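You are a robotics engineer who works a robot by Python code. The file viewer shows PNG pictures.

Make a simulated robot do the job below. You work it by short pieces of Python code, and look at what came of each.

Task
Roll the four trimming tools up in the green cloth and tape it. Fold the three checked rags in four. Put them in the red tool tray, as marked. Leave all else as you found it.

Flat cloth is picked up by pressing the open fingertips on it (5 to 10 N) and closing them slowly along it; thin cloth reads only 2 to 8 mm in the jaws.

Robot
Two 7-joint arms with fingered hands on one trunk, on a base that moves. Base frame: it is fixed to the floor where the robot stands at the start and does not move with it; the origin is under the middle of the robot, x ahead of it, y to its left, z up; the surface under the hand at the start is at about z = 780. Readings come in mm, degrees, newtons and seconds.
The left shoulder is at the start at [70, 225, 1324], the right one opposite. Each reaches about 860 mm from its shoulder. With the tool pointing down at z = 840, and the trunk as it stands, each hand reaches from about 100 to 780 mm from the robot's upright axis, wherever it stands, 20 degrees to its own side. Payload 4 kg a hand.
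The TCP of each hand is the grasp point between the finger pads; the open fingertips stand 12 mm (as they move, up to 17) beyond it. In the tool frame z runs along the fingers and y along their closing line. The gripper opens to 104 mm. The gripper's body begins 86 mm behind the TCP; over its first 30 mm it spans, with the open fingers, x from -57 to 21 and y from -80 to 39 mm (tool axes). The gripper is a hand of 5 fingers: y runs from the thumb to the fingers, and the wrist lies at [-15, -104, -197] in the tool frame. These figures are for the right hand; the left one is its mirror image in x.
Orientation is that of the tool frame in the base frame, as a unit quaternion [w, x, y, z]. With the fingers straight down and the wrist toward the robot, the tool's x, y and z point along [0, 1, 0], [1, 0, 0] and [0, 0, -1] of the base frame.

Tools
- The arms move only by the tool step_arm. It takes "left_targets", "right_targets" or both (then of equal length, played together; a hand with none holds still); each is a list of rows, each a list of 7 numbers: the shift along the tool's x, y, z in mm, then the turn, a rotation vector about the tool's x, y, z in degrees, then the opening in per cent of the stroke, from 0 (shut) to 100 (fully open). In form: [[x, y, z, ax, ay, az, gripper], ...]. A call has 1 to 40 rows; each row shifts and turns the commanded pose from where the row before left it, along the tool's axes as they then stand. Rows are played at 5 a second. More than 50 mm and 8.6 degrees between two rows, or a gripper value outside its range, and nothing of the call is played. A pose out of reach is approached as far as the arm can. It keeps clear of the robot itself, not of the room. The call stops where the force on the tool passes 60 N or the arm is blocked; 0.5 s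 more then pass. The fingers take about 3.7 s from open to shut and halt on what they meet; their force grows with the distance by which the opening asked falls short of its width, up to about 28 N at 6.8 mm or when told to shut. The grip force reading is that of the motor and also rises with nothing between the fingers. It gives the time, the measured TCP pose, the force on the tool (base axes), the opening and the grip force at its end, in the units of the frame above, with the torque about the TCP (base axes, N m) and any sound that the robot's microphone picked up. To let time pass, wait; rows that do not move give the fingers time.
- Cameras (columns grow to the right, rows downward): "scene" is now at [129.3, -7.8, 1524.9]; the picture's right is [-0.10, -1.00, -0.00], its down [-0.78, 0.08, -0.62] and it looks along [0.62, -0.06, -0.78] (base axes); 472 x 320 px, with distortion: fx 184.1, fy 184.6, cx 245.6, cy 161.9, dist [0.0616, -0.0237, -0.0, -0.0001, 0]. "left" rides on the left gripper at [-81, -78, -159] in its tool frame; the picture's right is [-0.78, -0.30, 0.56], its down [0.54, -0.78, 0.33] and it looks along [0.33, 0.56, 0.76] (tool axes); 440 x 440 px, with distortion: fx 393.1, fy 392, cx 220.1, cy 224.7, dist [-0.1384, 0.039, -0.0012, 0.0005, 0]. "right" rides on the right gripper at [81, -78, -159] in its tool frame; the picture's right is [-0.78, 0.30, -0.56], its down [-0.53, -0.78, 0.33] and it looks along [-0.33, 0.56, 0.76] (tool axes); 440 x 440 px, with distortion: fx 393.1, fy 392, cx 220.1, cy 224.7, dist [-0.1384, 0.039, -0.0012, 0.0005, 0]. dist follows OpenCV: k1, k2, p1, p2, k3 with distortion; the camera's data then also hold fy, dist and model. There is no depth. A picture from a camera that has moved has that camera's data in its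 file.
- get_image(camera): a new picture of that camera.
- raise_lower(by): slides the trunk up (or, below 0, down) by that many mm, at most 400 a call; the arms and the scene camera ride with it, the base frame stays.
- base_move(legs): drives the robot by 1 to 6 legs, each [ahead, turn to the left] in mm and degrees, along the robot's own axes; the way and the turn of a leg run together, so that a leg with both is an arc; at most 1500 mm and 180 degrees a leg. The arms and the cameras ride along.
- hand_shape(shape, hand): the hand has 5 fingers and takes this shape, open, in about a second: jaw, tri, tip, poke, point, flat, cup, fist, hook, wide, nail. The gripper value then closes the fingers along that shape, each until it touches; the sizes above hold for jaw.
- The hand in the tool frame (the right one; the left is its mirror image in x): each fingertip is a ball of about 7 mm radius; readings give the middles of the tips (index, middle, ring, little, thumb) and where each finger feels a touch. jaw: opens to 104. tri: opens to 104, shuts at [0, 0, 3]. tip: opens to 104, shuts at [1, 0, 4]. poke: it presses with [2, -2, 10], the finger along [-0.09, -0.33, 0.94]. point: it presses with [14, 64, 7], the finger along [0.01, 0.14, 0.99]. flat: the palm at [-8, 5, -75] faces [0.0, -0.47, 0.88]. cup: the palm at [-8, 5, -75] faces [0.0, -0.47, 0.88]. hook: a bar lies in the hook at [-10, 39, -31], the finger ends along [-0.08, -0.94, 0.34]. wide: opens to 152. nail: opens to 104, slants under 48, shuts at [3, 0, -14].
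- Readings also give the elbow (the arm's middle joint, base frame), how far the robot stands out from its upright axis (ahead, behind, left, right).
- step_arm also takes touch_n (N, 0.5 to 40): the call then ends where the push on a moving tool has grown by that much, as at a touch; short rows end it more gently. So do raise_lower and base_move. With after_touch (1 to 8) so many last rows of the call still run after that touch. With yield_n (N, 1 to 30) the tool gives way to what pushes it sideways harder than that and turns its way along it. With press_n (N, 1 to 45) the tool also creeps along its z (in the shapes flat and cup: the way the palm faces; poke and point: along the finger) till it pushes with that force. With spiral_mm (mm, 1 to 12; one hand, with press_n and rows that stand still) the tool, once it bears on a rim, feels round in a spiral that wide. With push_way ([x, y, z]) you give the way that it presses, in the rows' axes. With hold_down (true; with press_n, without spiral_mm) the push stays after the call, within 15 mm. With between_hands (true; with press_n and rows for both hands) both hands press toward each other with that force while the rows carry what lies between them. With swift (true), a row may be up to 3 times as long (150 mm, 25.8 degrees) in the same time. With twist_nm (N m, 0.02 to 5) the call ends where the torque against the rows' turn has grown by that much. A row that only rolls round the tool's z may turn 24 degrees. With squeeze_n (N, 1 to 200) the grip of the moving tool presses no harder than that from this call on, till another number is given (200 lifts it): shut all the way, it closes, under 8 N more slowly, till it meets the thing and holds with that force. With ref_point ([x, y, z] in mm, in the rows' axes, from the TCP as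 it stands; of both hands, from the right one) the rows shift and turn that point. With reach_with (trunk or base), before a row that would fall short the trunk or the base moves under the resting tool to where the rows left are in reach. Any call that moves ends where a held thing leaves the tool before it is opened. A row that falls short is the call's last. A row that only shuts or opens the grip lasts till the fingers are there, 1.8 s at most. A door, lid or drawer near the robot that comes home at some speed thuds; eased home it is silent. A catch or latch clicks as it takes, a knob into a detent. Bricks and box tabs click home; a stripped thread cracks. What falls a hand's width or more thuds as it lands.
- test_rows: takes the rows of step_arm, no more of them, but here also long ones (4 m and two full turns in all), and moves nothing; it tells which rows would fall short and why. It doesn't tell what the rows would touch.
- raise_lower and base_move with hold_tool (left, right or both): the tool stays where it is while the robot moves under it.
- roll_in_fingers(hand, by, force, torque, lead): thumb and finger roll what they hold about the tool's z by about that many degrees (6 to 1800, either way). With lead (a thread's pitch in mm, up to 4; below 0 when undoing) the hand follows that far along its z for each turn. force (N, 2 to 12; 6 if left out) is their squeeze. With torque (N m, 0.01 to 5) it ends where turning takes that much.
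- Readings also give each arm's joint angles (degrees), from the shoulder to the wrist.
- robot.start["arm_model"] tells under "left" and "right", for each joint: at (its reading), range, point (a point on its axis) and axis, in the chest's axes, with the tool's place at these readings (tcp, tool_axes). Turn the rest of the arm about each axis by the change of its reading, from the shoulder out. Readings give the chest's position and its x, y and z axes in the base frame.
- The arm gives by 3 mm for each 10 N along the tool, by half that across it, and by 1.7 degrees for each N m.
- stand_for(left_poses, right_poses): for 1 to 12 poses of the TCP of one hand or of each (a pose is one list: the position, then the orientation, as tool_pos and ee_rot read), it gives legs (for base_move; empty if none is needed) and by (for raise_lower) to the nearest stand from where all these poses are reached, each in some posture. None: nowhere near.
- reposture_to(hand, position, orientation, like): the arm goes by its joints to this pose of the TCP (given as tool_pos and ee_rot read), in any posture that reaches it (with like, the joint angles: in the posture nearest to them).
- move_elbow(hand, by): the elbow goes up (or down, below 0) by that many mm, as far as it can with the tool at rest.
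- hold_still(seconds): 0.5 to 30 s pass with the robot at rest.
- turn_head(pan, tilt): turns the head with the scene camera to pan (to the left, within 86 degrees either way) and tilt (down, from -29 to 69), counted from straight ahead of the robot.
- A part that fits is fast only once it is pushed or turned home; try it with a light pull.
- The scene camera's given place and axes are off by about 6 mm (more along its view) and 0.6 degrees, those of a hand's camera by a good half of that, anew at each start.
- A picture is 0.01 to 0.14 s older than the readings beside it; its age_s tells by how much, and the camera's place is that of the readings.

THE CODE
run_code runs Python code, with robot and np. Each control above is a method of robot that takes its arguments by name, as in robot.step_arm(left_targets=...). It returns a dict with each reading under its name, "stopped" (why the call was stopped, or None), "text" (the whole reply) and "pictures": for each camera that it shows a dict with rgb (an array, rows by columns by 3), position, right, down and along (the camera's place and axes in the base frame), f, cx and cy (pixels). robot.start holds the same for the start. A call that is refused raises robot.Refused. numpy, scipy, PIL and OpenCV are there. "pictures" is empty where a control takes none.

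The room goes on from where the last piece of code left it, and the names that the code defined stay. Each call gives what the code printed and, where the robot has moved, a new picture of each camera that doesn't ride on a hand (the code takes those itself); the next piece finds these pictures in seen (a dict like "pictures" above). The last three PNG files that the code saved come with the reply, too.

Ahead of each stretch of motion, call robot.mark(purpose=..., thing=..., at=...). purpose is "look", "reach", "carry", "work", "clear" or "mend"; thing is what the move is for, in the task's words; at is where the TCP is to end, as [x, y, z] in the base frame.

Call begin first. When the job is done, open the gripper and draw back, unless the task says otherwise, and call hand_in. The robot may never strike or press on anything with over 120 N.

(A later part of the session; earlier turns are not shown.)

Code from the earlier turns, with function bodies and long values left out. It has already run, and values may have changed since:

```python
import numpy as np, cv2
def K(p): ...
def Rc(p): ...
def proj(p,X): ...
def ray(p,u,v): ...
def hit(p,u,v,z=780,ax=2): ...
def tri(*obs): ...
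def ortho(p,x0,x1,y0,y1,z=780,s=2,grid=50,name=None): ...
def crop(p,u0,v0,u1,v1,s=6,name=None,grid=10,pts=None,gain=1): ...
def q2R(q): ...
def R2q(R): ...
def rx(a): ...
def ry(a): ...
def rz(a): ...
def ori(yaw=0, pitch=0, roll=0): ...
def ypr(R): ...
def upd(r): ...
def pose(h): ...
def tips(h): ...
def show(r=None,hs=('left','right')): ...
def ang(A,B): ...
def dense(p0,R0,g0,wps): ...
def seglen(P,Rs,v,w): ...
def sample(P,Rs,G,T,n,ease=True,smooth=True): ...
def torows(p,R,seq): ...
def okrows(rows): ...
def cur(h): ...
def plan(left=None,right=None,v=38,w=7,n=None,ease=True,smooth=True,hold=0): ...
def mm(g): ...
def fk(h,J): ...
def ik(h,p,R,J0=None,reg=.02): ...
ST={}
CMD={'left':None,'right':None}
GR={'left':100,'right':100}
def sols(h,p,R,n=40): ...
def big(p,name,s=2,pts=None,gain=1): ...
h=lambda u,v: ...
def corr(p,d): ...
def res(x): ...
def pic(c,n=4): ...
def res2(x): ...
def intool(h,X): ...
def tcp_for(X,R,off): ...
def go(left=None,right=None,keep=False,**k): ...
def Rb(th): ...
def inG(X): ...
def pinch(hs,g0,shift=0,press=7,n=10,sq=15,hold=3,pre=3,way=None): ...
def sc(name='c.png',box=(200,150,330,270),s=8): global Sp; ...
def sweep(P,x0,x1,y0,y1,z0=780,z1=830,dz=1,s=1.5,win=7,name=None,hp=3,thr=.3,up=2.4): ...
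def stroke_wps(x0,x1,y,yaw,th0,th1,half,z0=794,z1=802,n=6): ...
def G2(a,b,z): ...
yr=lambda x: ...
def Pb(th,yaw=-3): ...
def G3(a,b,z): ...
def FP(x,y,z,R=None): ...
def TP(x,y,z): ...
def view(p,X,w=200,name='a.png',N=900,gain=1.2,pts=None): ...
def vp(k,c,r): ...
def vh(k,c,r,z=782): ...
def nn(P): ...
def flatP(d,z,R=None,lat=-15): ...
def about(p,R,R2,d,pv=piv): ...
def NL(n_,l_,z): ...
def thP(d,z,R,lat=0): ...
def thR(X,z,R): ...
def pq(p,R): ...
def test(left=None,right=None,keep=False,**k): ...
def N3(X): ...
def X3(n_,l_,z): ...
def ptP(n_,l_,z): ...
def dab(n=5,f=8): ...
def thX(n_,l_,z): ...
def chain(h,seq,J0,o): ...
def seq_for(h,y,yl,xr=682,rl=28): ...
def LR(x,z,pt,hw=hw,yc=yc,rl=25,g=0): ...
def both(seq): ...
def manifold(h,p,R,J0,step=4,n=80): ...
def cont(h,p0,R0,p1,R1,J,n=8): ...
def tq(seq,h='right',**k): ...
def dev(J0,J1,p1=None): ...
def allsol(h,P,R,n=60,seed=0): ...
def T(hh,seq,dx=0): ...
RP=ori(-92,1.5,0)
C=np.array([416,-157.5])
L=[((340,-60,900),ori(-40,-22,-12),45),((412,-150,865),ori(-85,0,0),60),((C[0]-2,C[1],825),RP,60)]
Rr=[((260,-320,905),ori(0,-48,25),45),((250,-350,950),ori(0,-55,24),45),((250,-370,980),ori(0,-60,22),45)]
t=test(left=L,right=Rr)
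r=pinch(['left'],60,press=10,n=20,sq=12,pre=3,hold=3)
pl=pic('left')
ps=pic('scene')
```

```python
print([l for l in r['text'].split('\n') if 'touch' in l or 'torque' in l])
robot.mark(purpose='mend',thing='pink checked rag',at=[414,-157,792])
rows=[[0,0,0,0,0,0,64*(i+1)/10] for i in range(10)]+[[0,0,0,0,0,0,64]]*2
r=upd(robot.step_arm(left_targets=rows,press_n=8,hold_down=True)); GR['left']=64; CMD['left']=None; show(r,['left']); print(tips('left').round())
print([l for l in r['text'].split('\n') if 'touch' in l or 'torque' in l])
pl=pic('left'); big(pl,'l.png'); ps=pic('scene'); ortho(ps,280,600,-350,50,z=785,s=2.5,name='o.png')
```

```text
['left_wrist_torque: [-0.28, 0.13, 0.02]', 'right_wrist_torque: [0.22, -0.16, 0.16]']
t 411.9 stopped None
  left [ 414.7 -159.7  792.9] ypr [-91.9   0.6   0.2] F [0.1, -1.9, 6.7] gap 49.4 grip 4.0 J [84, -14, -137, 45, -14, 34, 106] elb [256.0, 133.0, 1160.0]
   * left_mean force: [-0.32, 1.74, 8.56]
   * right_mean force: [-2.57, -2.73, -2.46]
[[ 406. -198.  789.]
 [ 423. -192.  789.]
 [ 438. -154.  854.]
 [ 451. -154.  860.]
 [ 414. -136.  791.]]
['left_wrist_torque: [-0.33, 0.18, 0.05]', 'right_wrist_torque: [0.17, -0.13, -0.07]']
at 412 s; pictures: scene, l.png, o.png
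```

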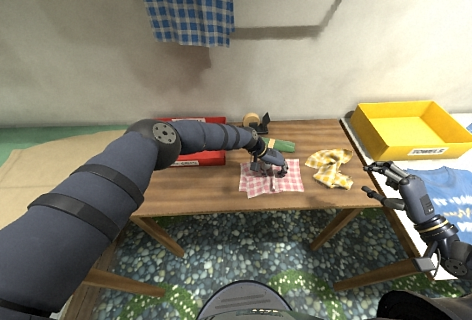

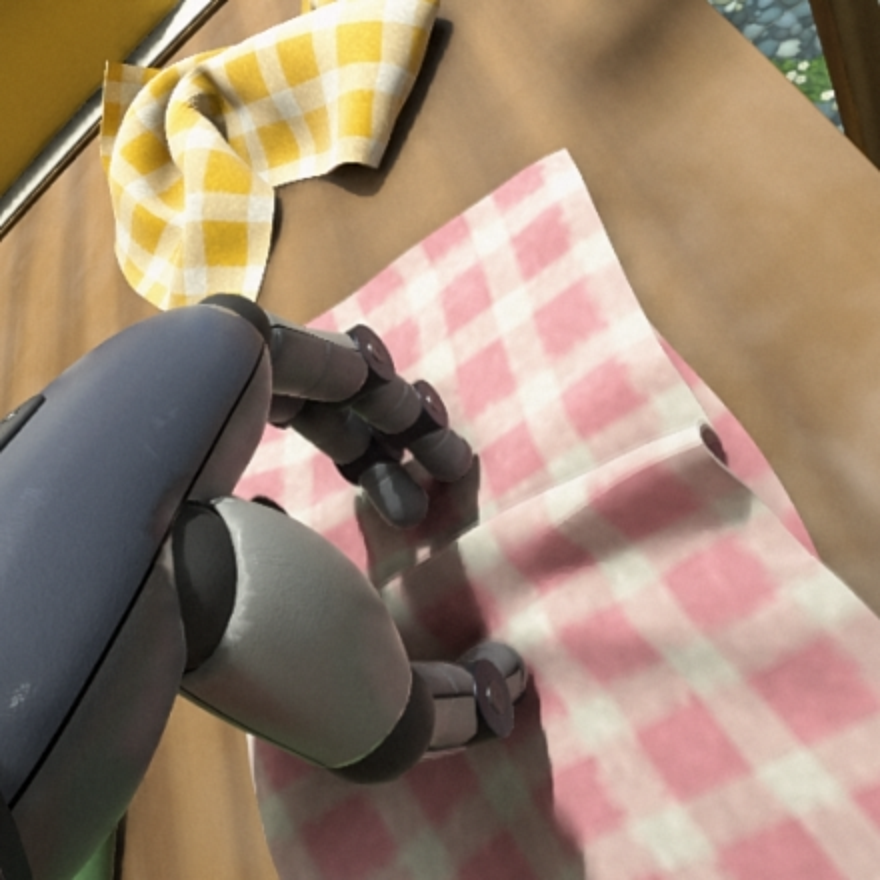

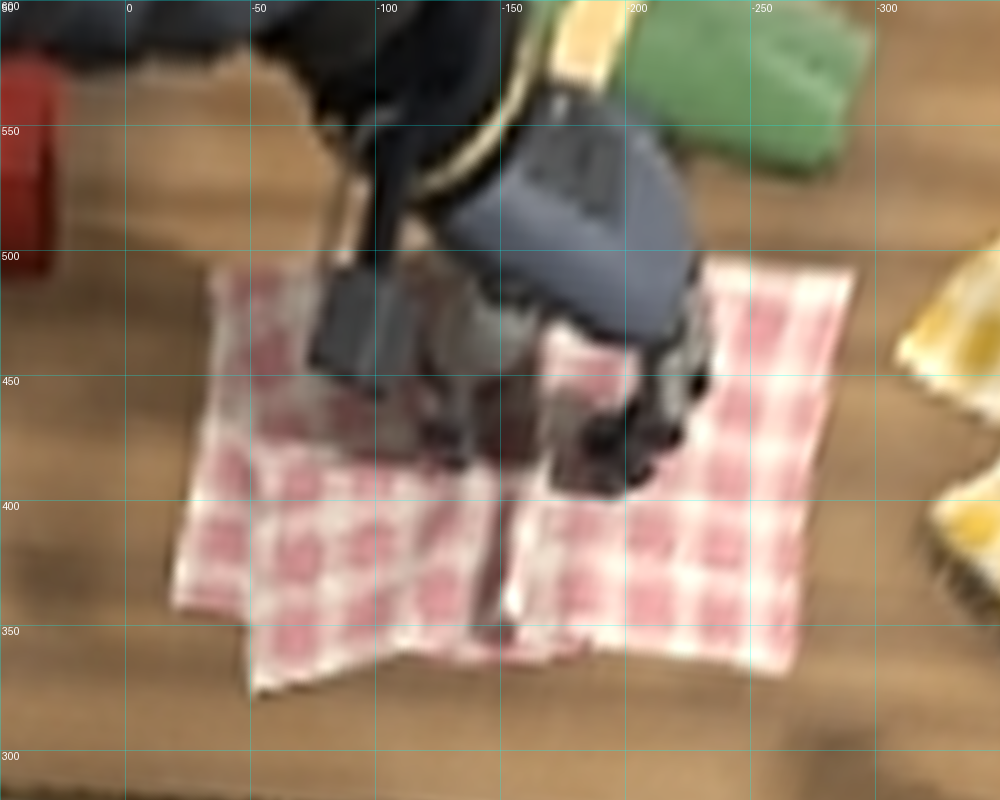

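```python
print({k:v for k,v in r.items() if 'allow' in k})
T('left',[((395,-155,792),ori(-130,0,0),64),((378,-150,792),ori(-177,0,0),64)])
T('left',[((414,-160,830),ori(-92,0,0),64),((420,-200,820),ori(22,0,0),64),((420,-200,792),ori(22,0,0),64),((360,-185,792),ori(-20,0,0),64),((328,-152,792),ori(-63,0,0),64)])
T('right',[((420,-210,850),ori(22,0,0),64),((420,-200,792),ori(22,0,0),64),((360,-185,792),ori(-20,0,0),64),((328,-152,792),ori(-63,0,0),64),((300,-180,840),ori(-30,-20,10),64),((215,-215,800),ori(0,-60,25),45),((268,-215,785),ori(0,-65,25),45)])
for dx in(0,-60,-120):
  for hh,sg in(('left',1),('right',-1)):
    T(hh,[((300,-150+sg*90,860),ori(0,-45,-25*sg),45),((210,-150+sg*62,800),ori(0,-65,-25*sg),45),((268,-150+sg*62,783),ori(0,-70,-25*sg),45)],dx)
```

```text
{"left joints allow a turn about the tool's z of": [10.0, -20.0]}
left 0 11 left hand would fall short: row 4, 5, 6, 7, 8, 9, 10, 11 (row 4: the arm would meet the robot's body; short by 3.0 mm and 6.0 degrees; no clear posture reaches the last pose from here; it does with the base 100.0 mm ahead and 0.0 to the left and the trunk move
left 0 25 left hand would fall short: row 6, 7, 8, 9, 10, 11, 12, 13, 14, 15, 25 (row 6: the arm would meet the robot's body; short by 3.0 mm and 6.0 degrees; another posture of the arm reaches the last pose; with reach_with the robot looks for a place from which the ro
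right 0 39 right hand would fall short: row 6, 7, 8, 9, 13, 14, 15, 16, 17, 18, 19, 20, 21, 22, 23, 36, 37, 38, 39 (row 6: joint 3, 5 at its end (1 is at the shoulder); short by 4.0 mm and 2.0 degrees; another posture of the arm reaches the last pose; with reach_with the
left 0 20 every row is in reach
right 0 11 every row is in reach
left -60 20 every row is in reach
right -60 13 every row is in reach
left -120 20 every row is in reach
right -120 16 every row is in reach
at 412 s; pictures: scene
```

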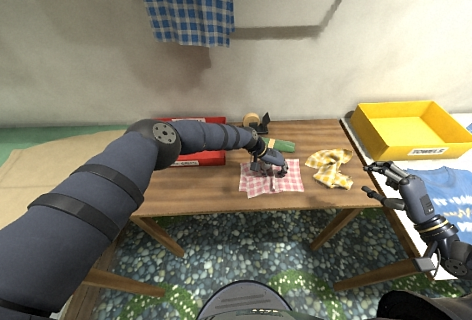

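```python
print(fk('right',ST['right_joint angles'])[0],pose('right')[0], ST['chest position'])
seq=[(np.array(p,float),R) for p,R in[((420,-260,900),ori(30,0,0)),((420,-200,792),ori(30,0,0)),((360,-185,792),ori(-12,0,0)),((328,-152,792),ori(-55,0,0)),((300,-200,850),ori(-25,-25,10)),((210,-215,800),ori(0,-65,25)),((268,-215,783),ori(0,-70,25)),((330,-215,1060),ori(0,-50,25))]]
for J0 in([20,30,-60,70,-20,-20,60],[40,40,-90,70,-10,0,90]):
    for j in chain('right',seq,np.array(J0,float),np.zeros(3)): print(j)
    print()
```

```text
[ 248.7 -370.1  979.8] [ 248.9 -370.2  980. ] [-129.7, 0.4, 1207.9]
([43, 57, -49, 104, 63, -58, 8], 0.0)
([36, 46, -54, 97, 47, -50, 13], 0.0)
([22, 37, -47, 113, 8, -81, 63], 0.0)
([20, 16, -46, 107, -12, -114, 92], 0.0)
([10, 47, -58, 132, -31, -86, 93], 0.0)
([2, 59, -80, 100, -112, -77, 157], 0.0)
([8, 52, -79, 88, -114, -77, 163], 0.0)
([29, 88, -60, 143, -46, -41, 131], 0.0)

([70, 63, -85, 104, 69, -44, 16], 0.0)
([59, 51, -87, 97, 50, -37, 29], 0.0)
([45, 46, -77, 113, 17, -77, 84], 0.0)
([39, 27, -71, 107, 13, -114, 116], 0.0)
([39, 52, -91, 132, -23, -95, 112], 0.0)
([28, 57, -115, 100, -100, -92, 153], 0.0)
([31, 50, -112, 88, -99, -92, 159], 0.0)
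([63, 88, -95, 143, -46, -42, 132], 0.0)
at 412 s; pictures: none, as the robot has not moved
```

```python
for y0,y1 in((-25,-110),(-15,-100),(-32,-117)):
    T('left',[((414,-160,825),ori(-88,0,0),64),((422,-205,820),ori(y0,0,0),64),((422,-205,792),ori(y0,0,0),64),((365,-180,792),ori((y0+y1)/2,0,0),64),((326,-135,792),ori(y1,0,0),64),((326,-125,840),ori(y1+20,-10,0),64),((210,-75,800),ori(0,-65,-25),45)])
ps=pic('scene')
o=ortho(ps,240,360,-400,100,z=781,s=2,name='o.png')
```

```text
left 0 32 left hand would fall short: row 5, 6, 7, 8 (row 5: joint 3, 7 at its end (1 is at the shoulder); short by 9.0 mm and 9.0 degrees; another posture of the arm reaches the last pose; with reach_with the robot looks for a place from which the rows are in reach)
left 0 33 left hand would fall short: row 6, 7, 8, 9, 10 (row 6: the arm would meet the robot's body; short by 7.0 mm and 8.0 degrees; another posture of the arm reaches the last pose; with reach_with the robot looks for a place from which the rows are in reach)
left 0 32 left hand would fall short: row 5, 6, 7 (row 5: joint 3, 7 at its end (1 is at the shoulder); short by 9.0 mm and 9.0 degrees; another posture of the arm reaches the last pose; with reach_with the robot looks for a place from which the rows are in reach)
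at 412 s; pictures: scene, o.png
```

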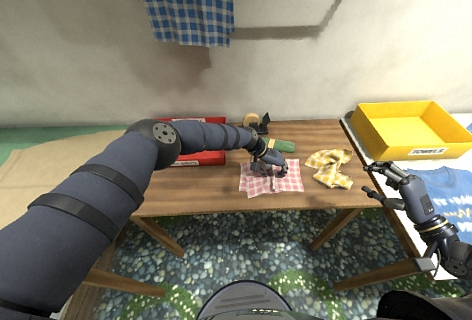

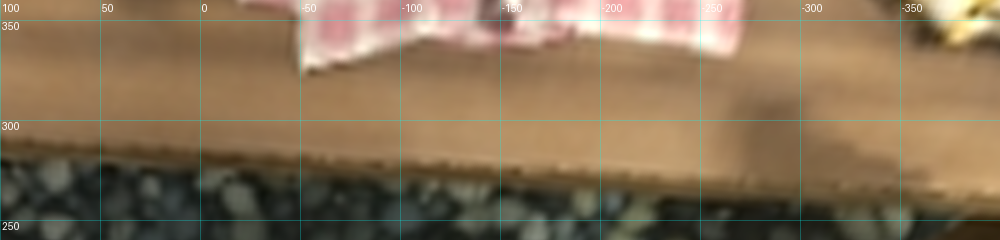

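```python
robot.mark(purpose='clear',thing='pink checked rag',at=[215,-50,850])
L=[((414,-158,818),ori(-90,0,0),56),((350,-100,865),ori(-50,-20,-10),50),((215,-50,850),ori(-3,-60,-25),45)]
t=test(left=L)
if 'every row' in t['text']:
    r=go(left=L)
    robot.mark(purpose='reach',thing='pink checked rag',at=[420,-200,793])
    try:
        r=upd(robot.reposture_to(hand='right',position=[415,-235,925],orientation=list(map(float,R2q(ori(48,0,0)))),like=[50,60,-50,108,80,-55,-5])); show(r); CMD['right']=None
    except robot.Refused as e: print(e)
    ps=pic('scene'); ortho(ps,260,600,-350,50,z=785,s=2.5,name='o.png'); pr=pic('right'); big(pr,'r.png')
```

```text
17 rows: every row is in reach
left fingertips at the last pose, as now bent (base frame): [[233.0, -58.0, 878.0], [236.0, -43.0, 870.0], [175.0, 3.0, 865.0], [175.0, 15.0, 866.0], [204.0, -48.0, 825.0]]
t 416.0 stopped None
  left [215.2 -47.2 847.5] ypr [ -4.2 -60.  -23.3] F [-0.6, 3.1, 1.1] gap 47.5 grip 0.1 J [38, 22, -120, 108, -75, -93, 119] elb [127.0, 330.0, 955.0]
t 419.5 stopped None
  left [215.2 -47.7 847.5] ypr [ -4.4 -60.  -23.3] F [-0.9, 1.5, 1.5] gap 47.5 grip 0.1 J [38, 21, -120, 108, -75, -93, 119] elb [127.0, 329.0, 955.0]
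  right [ 415.  -234.8  924.6] ypr [48.1 -0.3 -0. ] F [-1.8, -1.6, -0.4] gap 44.8 grip 0.1 J [50, 56, -52, 102, 78, -60, -13] elb [97.0, -492.0, 1092.0]
at 420 s; pictures: scene, o.png, r.png
```

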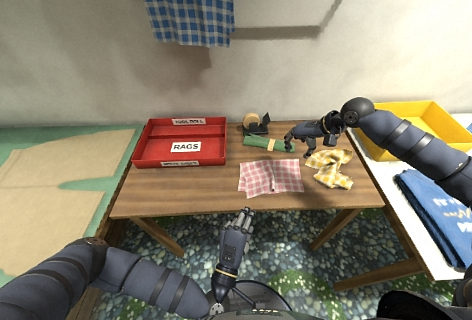

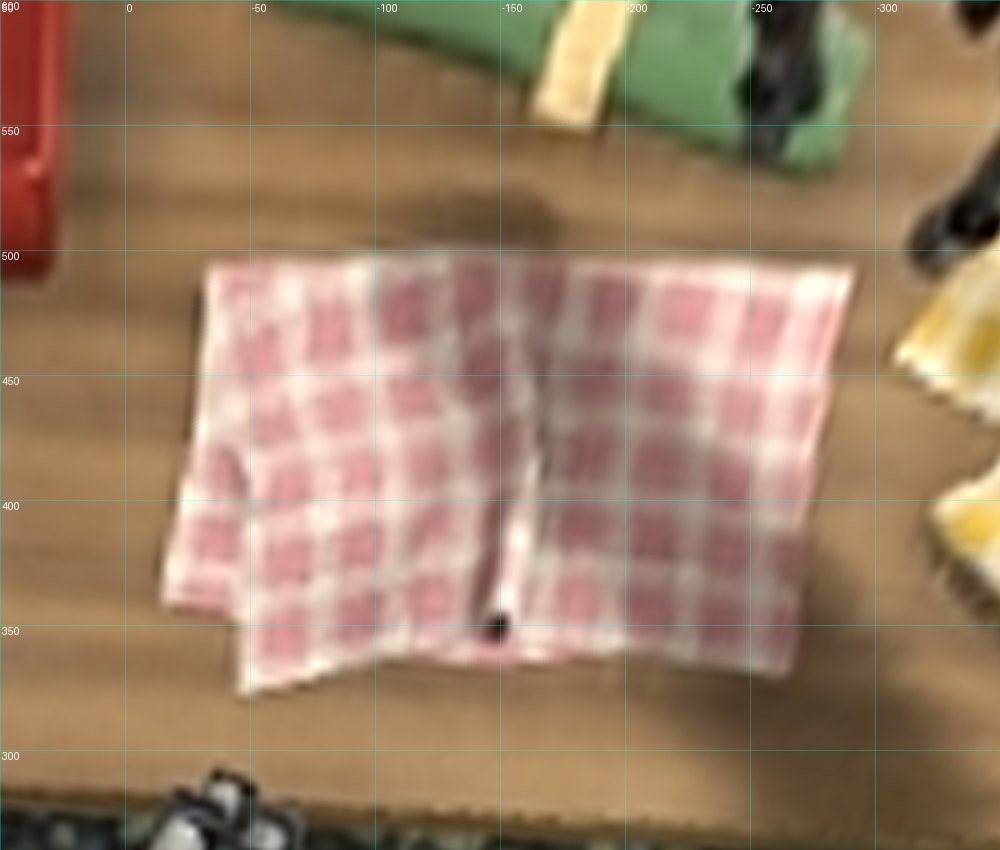

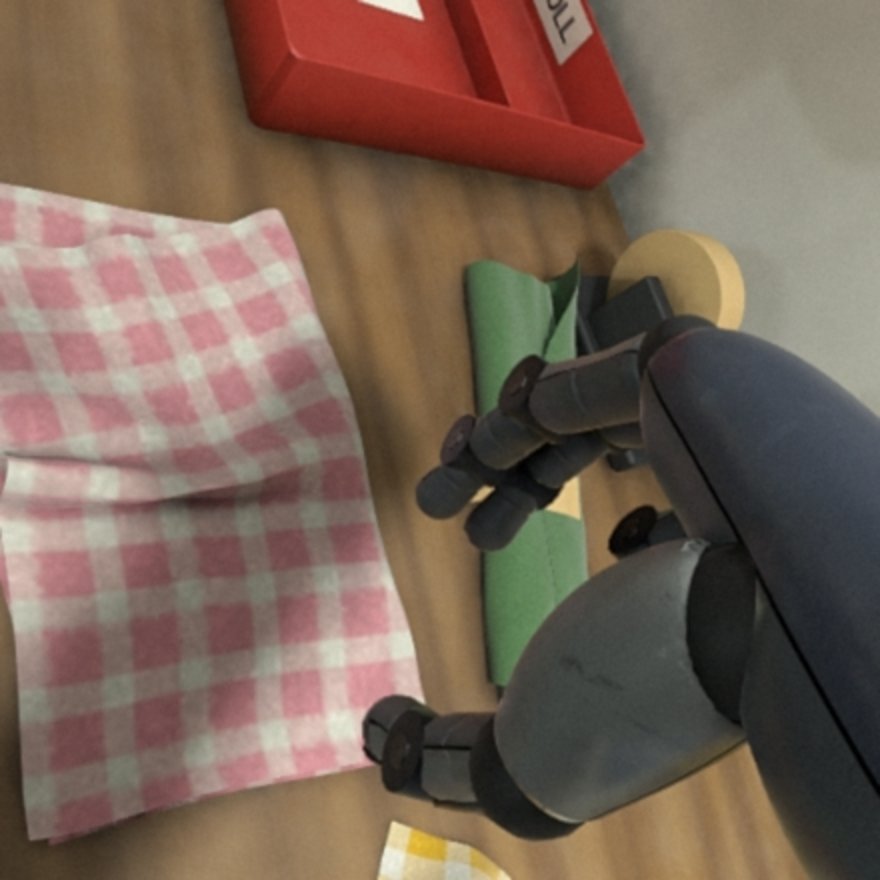

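```python
def Rz2(a): a=np.radians(a); return np.array([[np.cos(a),-np.sin(a)],[np.sin(a),np.cos(a)]])
H0=np.array([425,-204.]); C0=np.array([416,-157.]); H1=np.array([319,-144.]); A=-83.5
C1=H1-Rz2(A)@(H0-C0)
def drag(z): return [(np.r_[C0*(1-t)+C1*t+Rz2(A*t)@(H0-C0),z],ori(48+A*t,0.5,0),45) for t in(.25,.5,.75,1)]
t=test(right=[((*H0,792),ori(48,.5,0),45)]+drag(792))
if 'every row' in t['text']:
    r=go(right=[((*H0,800),ori(48,.5,0),45)],quiet=True)
    r=go(right=[((*H0,788),ori(48,.5,0),45)],n=4,ease=False,touch_n=5); print(tips('right').round())
    robot.mark(purpose='work',thing='pink checked rag',at=[*H1,792])
    r=go(right=drag(pose('right')[0][2]),n=20,press_n=7)
    ps=pic('scene'); ortho(ps,200,600,-350,50,z=785,s=2.3,name='o.png'); pr=pic('right'); big(pr,'r.png'); pl=pic('left'); big(pl,'l.png')
```

```text
18 rows: every row is in reach
right fingertips at the last pose, as now bent (base frame): [[348.0, -155.0, 788.0], [338.0, -169.0, 788.0], [299.0, -161.0, 847.0], [292.0, -169.0, 854.0], [293.0, -127.0, 789.0]]
t 422.4 stopped stopped in row 4 (right hand): the force on the tool changed by as much as was asked; the commanded pose now lies on the row's line, as far along as the tool got
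  right [ 425.1 -203.6  794.1] ypr [48.1  0.4  0.1] F [-1.1, -0.5, 0.6] gap 47.1 grip 0.0 J [41, 46, -57, 89, 69, -49, -18] elb [106.0, -452.0, 1035.0]
[[ 439. -174.  790.]
 [ 452. -186.  790.]
 [ 440. -226.  849.]
 [ 447. -233.  856.]
 [ 404. -227.  791.]]
t 426.9 stopped None
  right [ 320.  -144.9  794.1] ypr [-35.4  -0.3   0.1] F [1.6, -2.5, 8.1] gap 44.5 grip 0.0 J [18, 23, -49, 114, -9, -104, 80] elb [47.0, -340.0, 917.0]
at 427 s; pictures: scene, o.png, r.png, l.png
```

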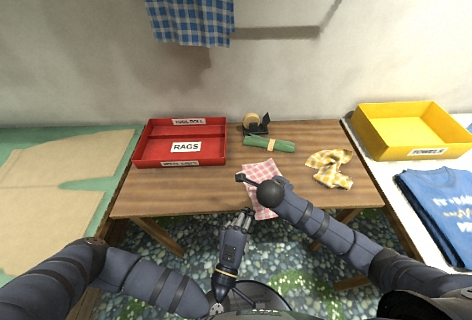

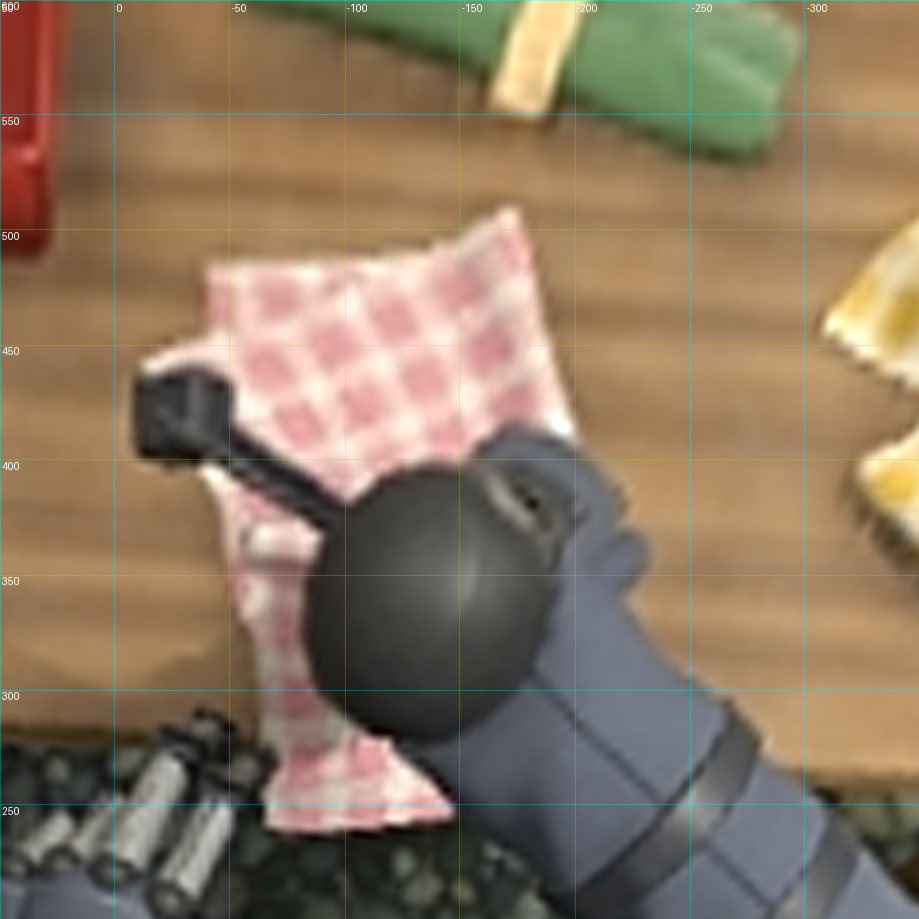

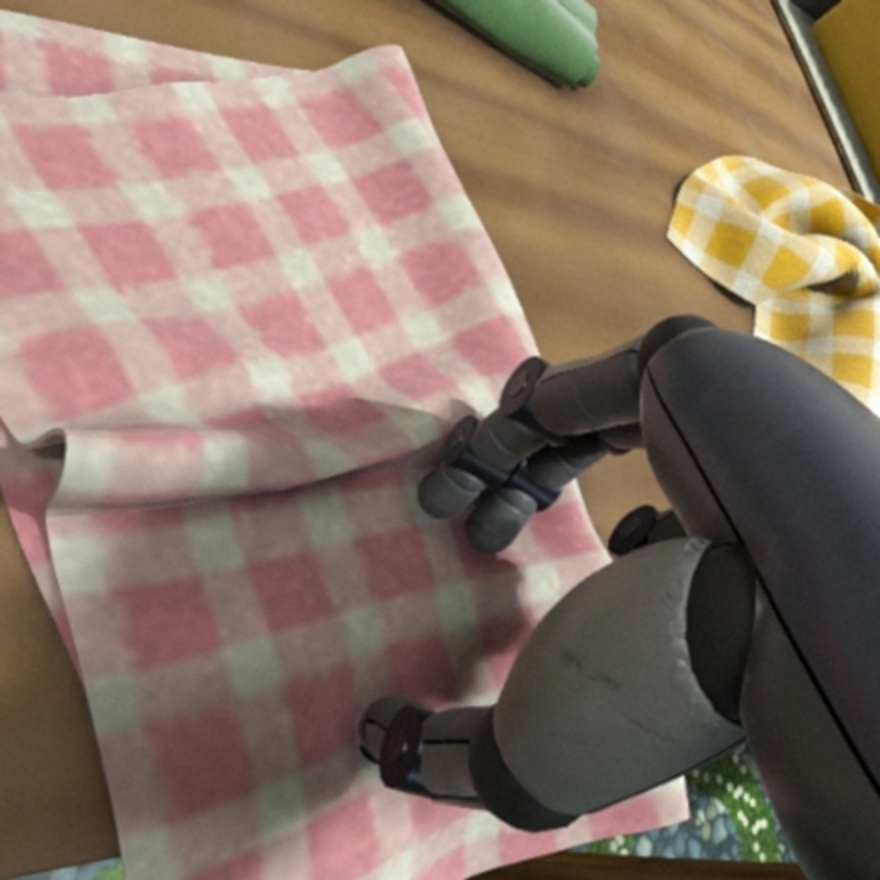

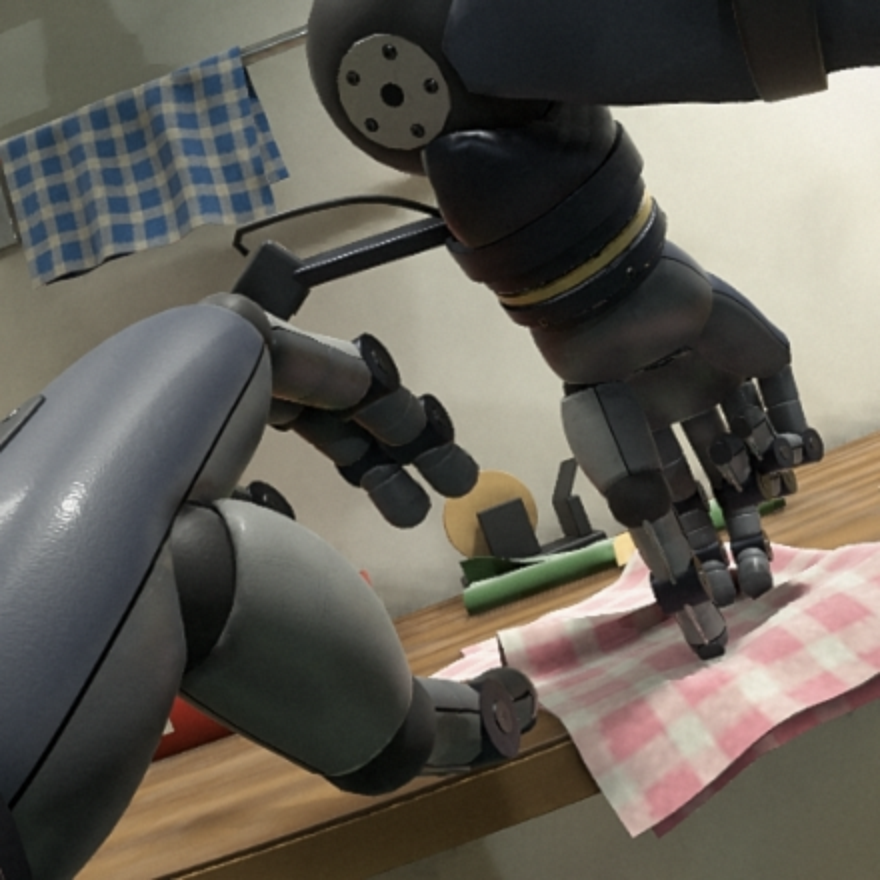

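```python
u,v=proj(ps,np.array([[239,-66,785.]]))[0]
print(tri((ps,u,v),(pl,*h(633,836))))
for z in(760,766,772,778,784,790): print(z,'top',hit(pl,*h(633,836),z).round(),'bot',hit(pl,*h(658,836),z).round(),'mid',hit(pl,*h(870,680),z).round(),hit(pl,*h(870,705),z).round(),'R',hit(pr,*h(688,820),z).round(), hit(pr,*h(560,850),z).round())
view(pl,[250,-120,778],200,'a.png')
```

```text
(array([251.2, -70. , 752.9]), [1.0, 1.0])
760 top [237. -69. 760.] bot [231. -75. 760.] mid [ 268. -167.  760.] [ 251. -156.  760.] R [ 237. -250.  760.] [ 246. -192.  760.]
766 top [225. -68. 766.] bot [219. -73. 766.] mid [ 254. -160.  766.] [ 238. -149.  766.] R [ 240. -243.  766.] [ 248. -187.  766.]
772 top [212. -66. 772.] bot [207. -71. 772.] mid [ 240. -153.  772.] [ 225. -143.  772.] R [ 242. -237.  772.] [ 250. -182.  772.]
778 top [200. -65. 778.] bot [195. -70. 778.] mid [ 226. -146.  778.] [ 212. -137.  778.] R [ 244. -230.  778.] [ 252. -177.  778.]
784 top [188. -63. 784.] bot [184. -68. 784.] mid [ 212. -139.  784.] [ 199. -130.  784.] R [ 246. -223.  784.] [ 254. -172.  784.]
790 top [176. -62. 790.] bot [172. -66. 790.] mid [ 199. -132.  790.] [ 186. -124.  790.] R [ 248. -216.  790.] [ 255. -167.  790.]
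at 427 s; pictures: a.png
```

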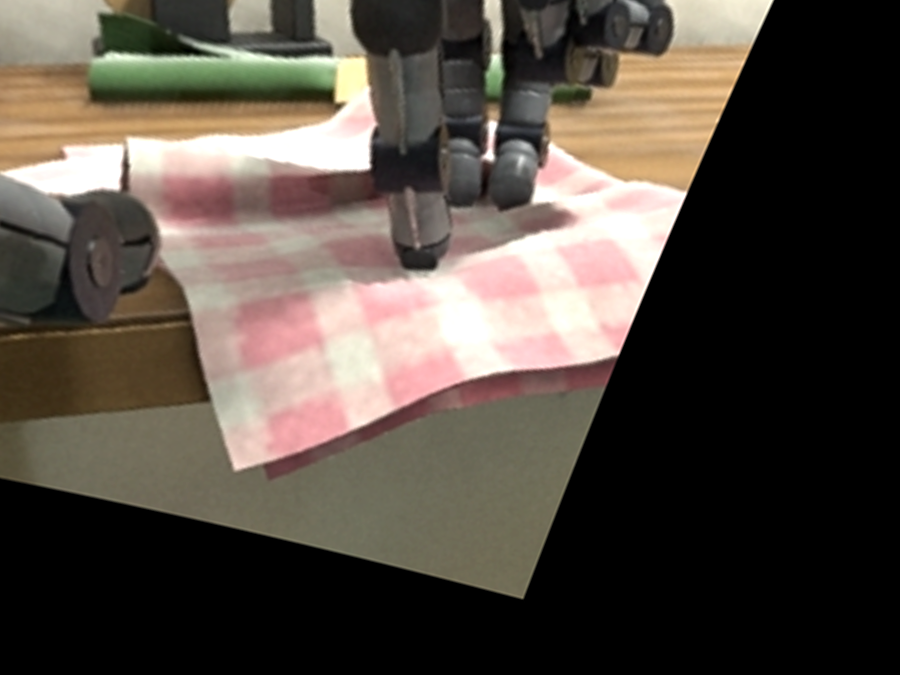

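```python
GL=ori(-3,-68,-22); GRr=ori(-3,-68,22)
L=[((200,-78,800),ori(-3,-65,-23),52),((215,-86,763),GL,55)]
Rr=[((315,-155,825),ori(-30,-5,3),47),((255,-200,845),ori(-14,-35,14),50),((205,-218,815),ori(-3,-62,22),52),((210,-214,780),GRr,55)]
T('left',L+[((263,-96,764),GL,55),((265,-96,782),GL,0),((300,-96,880),ori(-3,-60,-22),0),((380,-96,1000),ori(-3,-52,-22),0),((440,-60,1085),ori(-3,-48,-22),0)])
T('right',Rr+[((259,-206,778),GRr,55),((259,-206,782),GRr,0),((295,-206,880),ori(-3,-60,22),0),((375,-206,1000),ori(-3,-52,22),0),((435,-170,1085),ori(-3,-48,22),0)])
t=test(left=L,right=Rr)
```

```text
left 0 11 left hand would fall short: row 6, 7, 8, 9, 10, 11 (row 6: the arm would meet the other arm; short by 35.0 mm and 3.0 degrees; another posture of the arm reaches the last pose; with reach_with the robot looks for a place from which the rows are in reach)
right 0 20 every row is in reach
14 rows: every row is in reach
left fingertips at the last pose, as now bent (base frame): [[227.0, -96.0, 791.0], [234.0, -80.0, 789.0], [176.0, -40.0, 772.0], [174.0, -27.0, 772.0], [206.0, -87.0, 733.0]]
right fingertips at the last pose, as now bent (base frame): [[222.0, -204.0, 804.0], [225.0, -220.0, 801.0], [164.0, -254.0, 786.0], [161.0, -267.0, 786.0], [199.0, -211.0, 746.0]]
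at 427 s; pictures: scene
```

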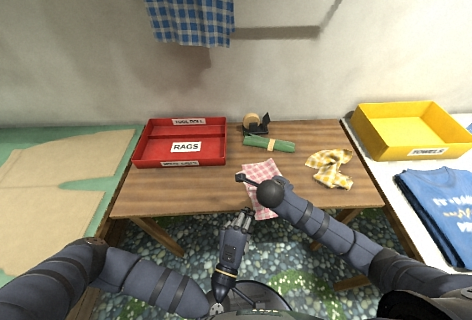

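```python
robot.mark(purpose='reach',thing='pink checked rag',at=[262,-150,780])
r=go(left=L,right=Rr)
ps=pic('scene'); ortho(ps,200,600,-350,50,z=780,s=2.3,name='o.png'); pr=pic('right'); big(pr,'r.png'); pl=pic('left'); big(pl,'l.png')
```

```text
t 430.2 stopped None
  left [215.  -86.5 763.5] ypr [ -2.1 -67.9 -22.8] F [-1.8, 3.0, 1.1] gap 55.7 grip 0.1 J [24, 10, -114, 77, -86, -92, 130] elb [70.0, 263.0, 907.0]
  right [ 207.8 -212.7  775.6] ypr [ -3.4 -67.4  22.2] F [-2.7, -2.2, -1.5] gap 57.4 grip 0.1 J [-9, 50, -66, 93, -117, -77, 156] elb [-89.0, -467.0, 986.0]
at 430 s; pictures: scene, o.png, r.png, l.png
```

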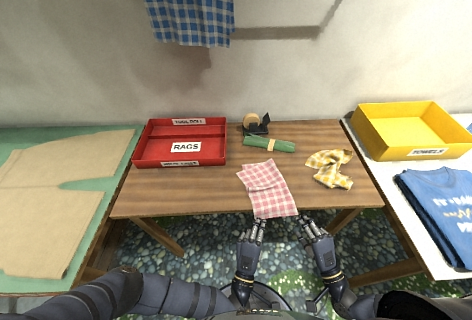

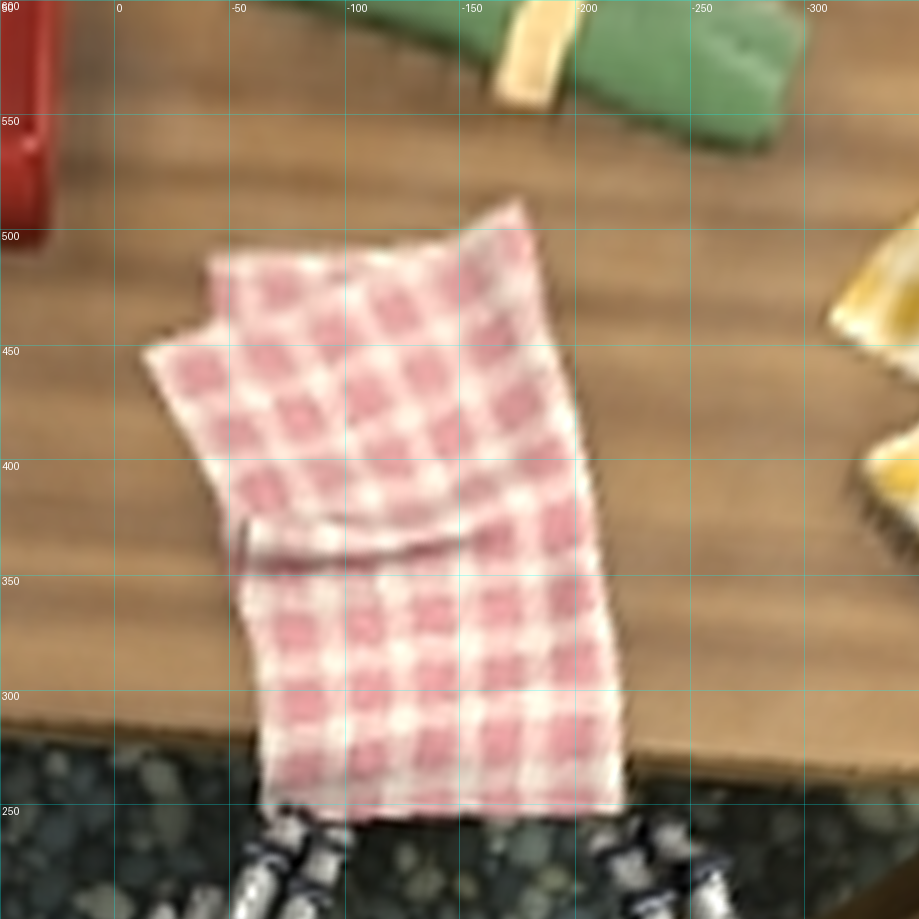

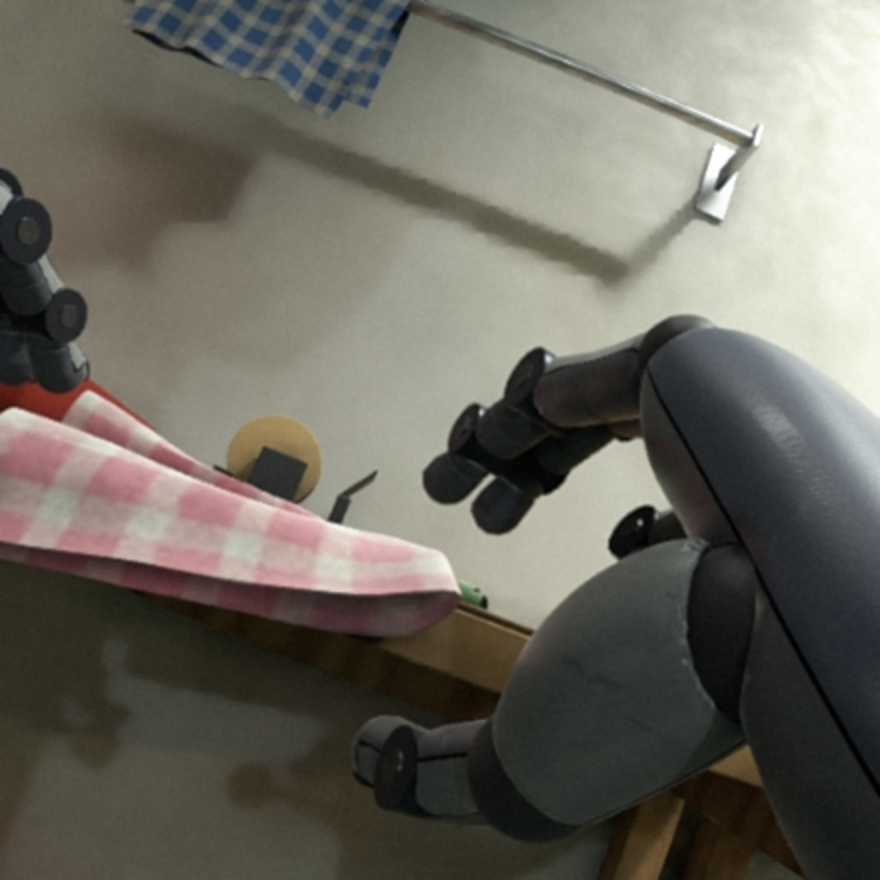

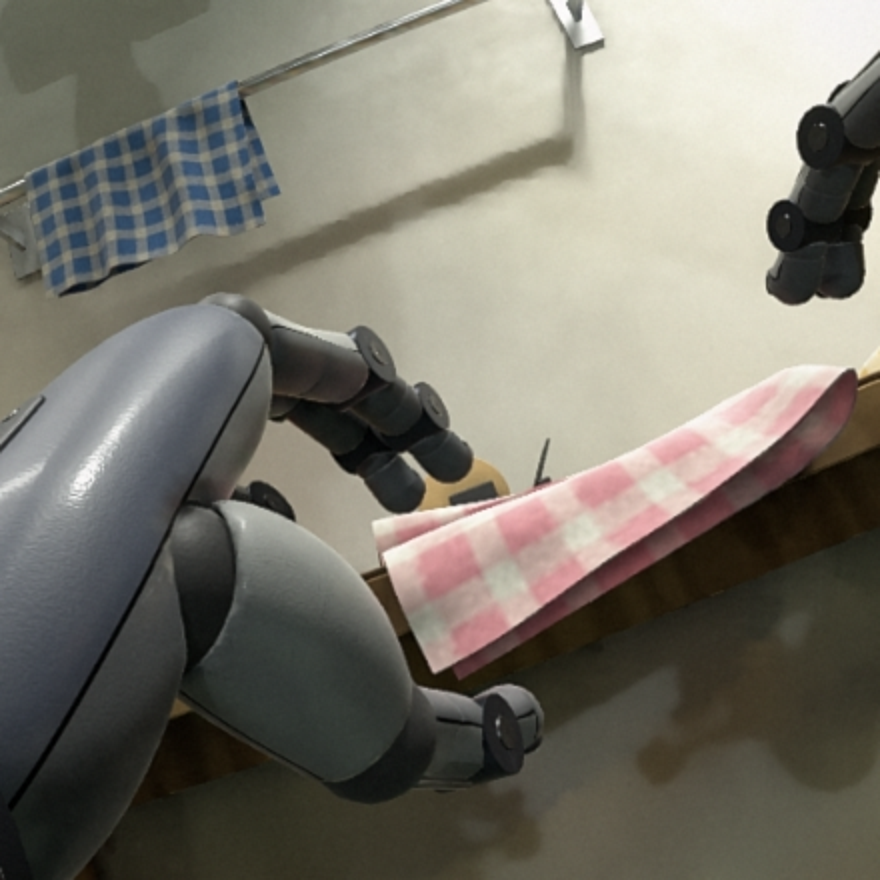

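```python
def so(x,y,z): u,v=proj(ps,np.array([[x,y,z]],float))[0]; return (ps,u,v)
print('loop',tri((pr,*h(459,596)),(pl,*h(856,376)),so(247,-221,780)))
print('Ltop',tri((pl,*h(435,672)),so(243,-66,780)))
for x in(250,255,260): print('Lbot',hit(pl,*h(460,679),x,0).round(),'Rbot',hit(pr,*h(370,637),x-5,0).round(),'Rtop',hit(pr,*h(370,596),x-5,0).round())
print('table under',hit(pr,*h(450,673),275,0).round(),'top',hit(pr,*h(500,622),275,0).round(), hit(pl,*h(375,570),283,0).round())
```

```text
loop (array([ 247.1, -222. ,  779.2]), [1.2, 1.2, 0.7])
Ltop (array([257.6, -69.9, 742.1]), [0.4, 0.4])
Lbot [250. -77. 738.] Rbot [ 245. -202.  760.] Rtop [ 245. -198.  771.]
Lbot [255. -77. 738.] Rbot [ 250. -202.  760.] Rtop [ 250. -198.  771.]
Lbot [260. -76. 737.] Rbot [ 255. -203.  760.] Rtop [ 255. -198.  771.]
table under [ 275. -233.  757.] top [ 275. -243.  778.] [283. -61. 779.]
at 430 s; pictures: none, as the robot has not moved
```

```python
L=[((232,-92,764),GL,75),((279,-97,766),GL,75)]; Rr=[((228,-206,777),GRr,75),((275,-200,778),GRr,75)]
t=test(left=L,right=Rr)
if 'every row' in t['text']:
    r=go(left=L[:1],right=Rr[:1],n=4,ease=False,quiet=True)
    r=go(left=L[1:],right=Rr[1:],n=4,keep=True,touch_n=8)
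    print(tips('left').round(),tips('right').round())
    pr=pic('right'); big(pr,'r.png'); pl=pic('left'); big(pl,'l.png')
```

```text
2 rows: every row is in reach
left fingertips at the last pose, as now bent (base frame): [[292.0, -107.0, 798.0], [299.0, -91.0, 796.0], [241.0, -51.0, 775.0], [239.0, -38.0, 775.0], [268.0, -97.0, 731.0]]
right fingertips at the last pose, as now bent (base frame): [[289.0, -192.0, 811.0], [294.0, -207.0, 808.0], [232.0, -242.0, 788.0], [228.0, -254.0, 788.0], [264.0, -199.0, 744.0]]
t 433.7 stopped None
  left [279.2 -97.4 766.1] ypr [ -4.1 -67.9 -21.2] F [-0.8, 1.2, 2.5] gap 76.4 grip 0.1 J [29, 8, -110, 72, -83, -85, 134] elb [95.0, 255.0, 918.0]
  right [ 275.2 -200.6  778.4] ypr [ -3.4 -67.8  22.2] F [-3.3, -0.7, -1.1] gap 80.6 grip 0.1 J [-2, 47, -64, 90, -115, -70, 157] elb [-60.0, -453.0, 970.0]
[[ 296. -109.  808.]
 [ 302.  -93.  805.]
 [ 241.  -51.  775.]
 [ 239.  -38.  776.]
 [ 264.  -98.  723.]] [[ 293. -193.  820.]
 [ 298. -208.  818.]
 [ 231. -243.  788.]
 [ 228. -254.  788.]
 [ 261. -200.  734.]]
at 434 s; pictures: scene, r.png, l.png
```

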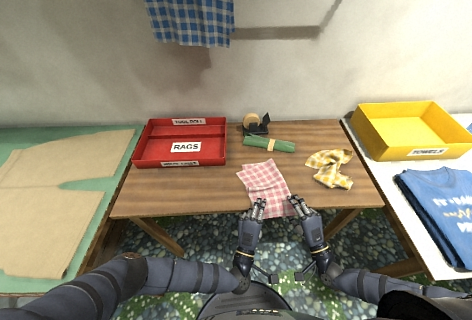

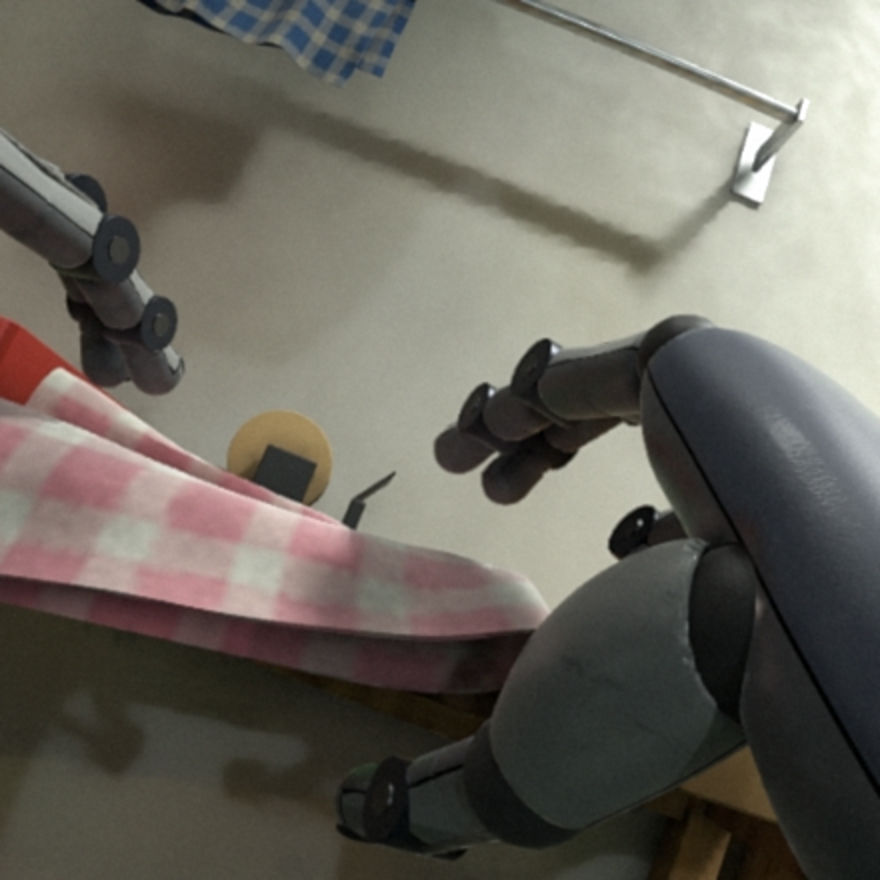

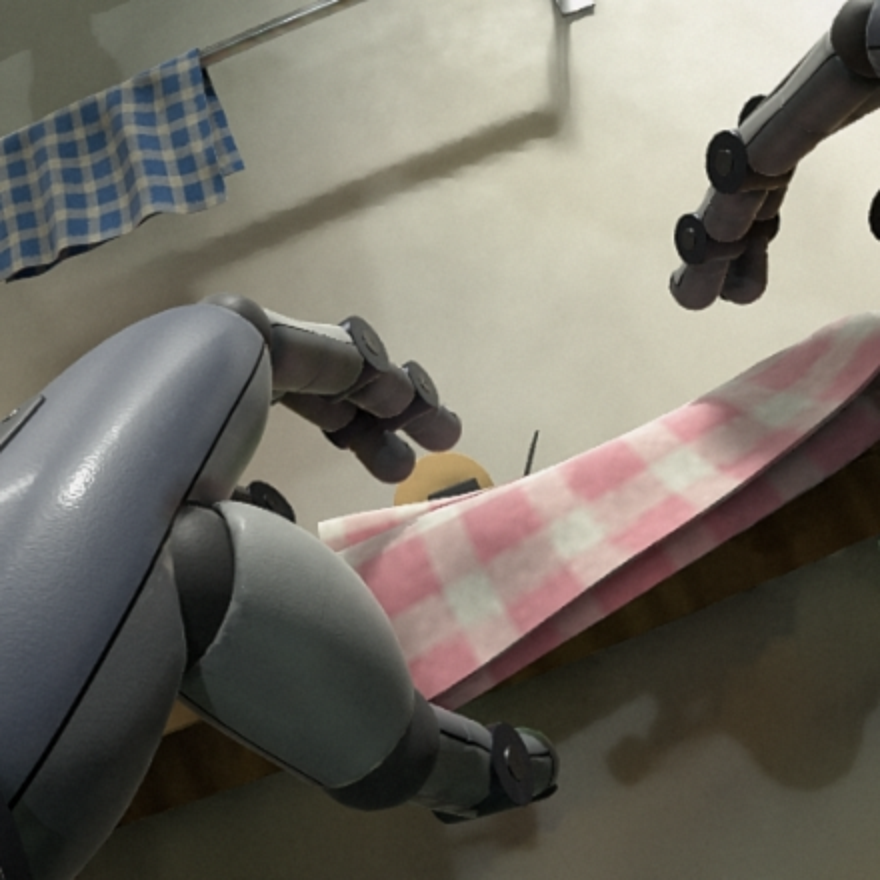

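```python
L=[((283,-97,768),GL,70),((277,-97,776),GL,42),((266,-97,784),GL,0)]; Rr=[((277,-200,779),GRr,70),((272,-200,781),GRr,42),((263,-200,784),GRr,0)]
r=go(left=L[:1],right=Rr[:1],n=2,ease=False,quiet=True,squeeze_n=8)
r=go(left=L[1:],right=Rr[1:],n=14,ease=False,keep=True,hold=3,squeeze_n=8)
print(tips('left').round(),tips('right').round())
pr=pic('right'); big(pr,'r.png'); pl=pic('left'); big(pl,'l.png'); ps=pic('scene'); view(ps,[300,-150,785],300,'a.png')
```

```text
t 438.5 stopped None
  left [265.9 -97.  784.4] ypr [ -2.5 -68.5 -22.5] F [-0.7, 2.5, 3.4] gap 0.0 grip 8.1 J [29, 10, -111, 78, -83, -87, 130] elb [96.0, 261.0, 919.0]
  right [ 262.8 -199.3  785.3] ypr [ -2.8 -68.   22.1] F [-1.5, -1.7, 1.2] gap 0.0 grip 7.3 J [-3, 48, -65, 93, -115, -70, 156] elb [-65.0, -459.0, 976.0]
   * left_mean force: [-1.09, 2.45, 2.89]
   * right_mean force: [-1.17, -1.96, 0.21]
[[ 267. -108.  787.]
 [ 277.  -92.  788.]
 [ 224.  -50.  795.]
 [ 222.  -37.  794.]
 [ 266.  -99.  773.]] [[ 265. -190.  788.]
 [ 274. -205.  788.]
 [ 217. -242.  795.]
 [ 215. -255.  795.]
 [ 263. -199.  776.]]
at 439 s; pictures: scene, r.png, l.png, a.png
```

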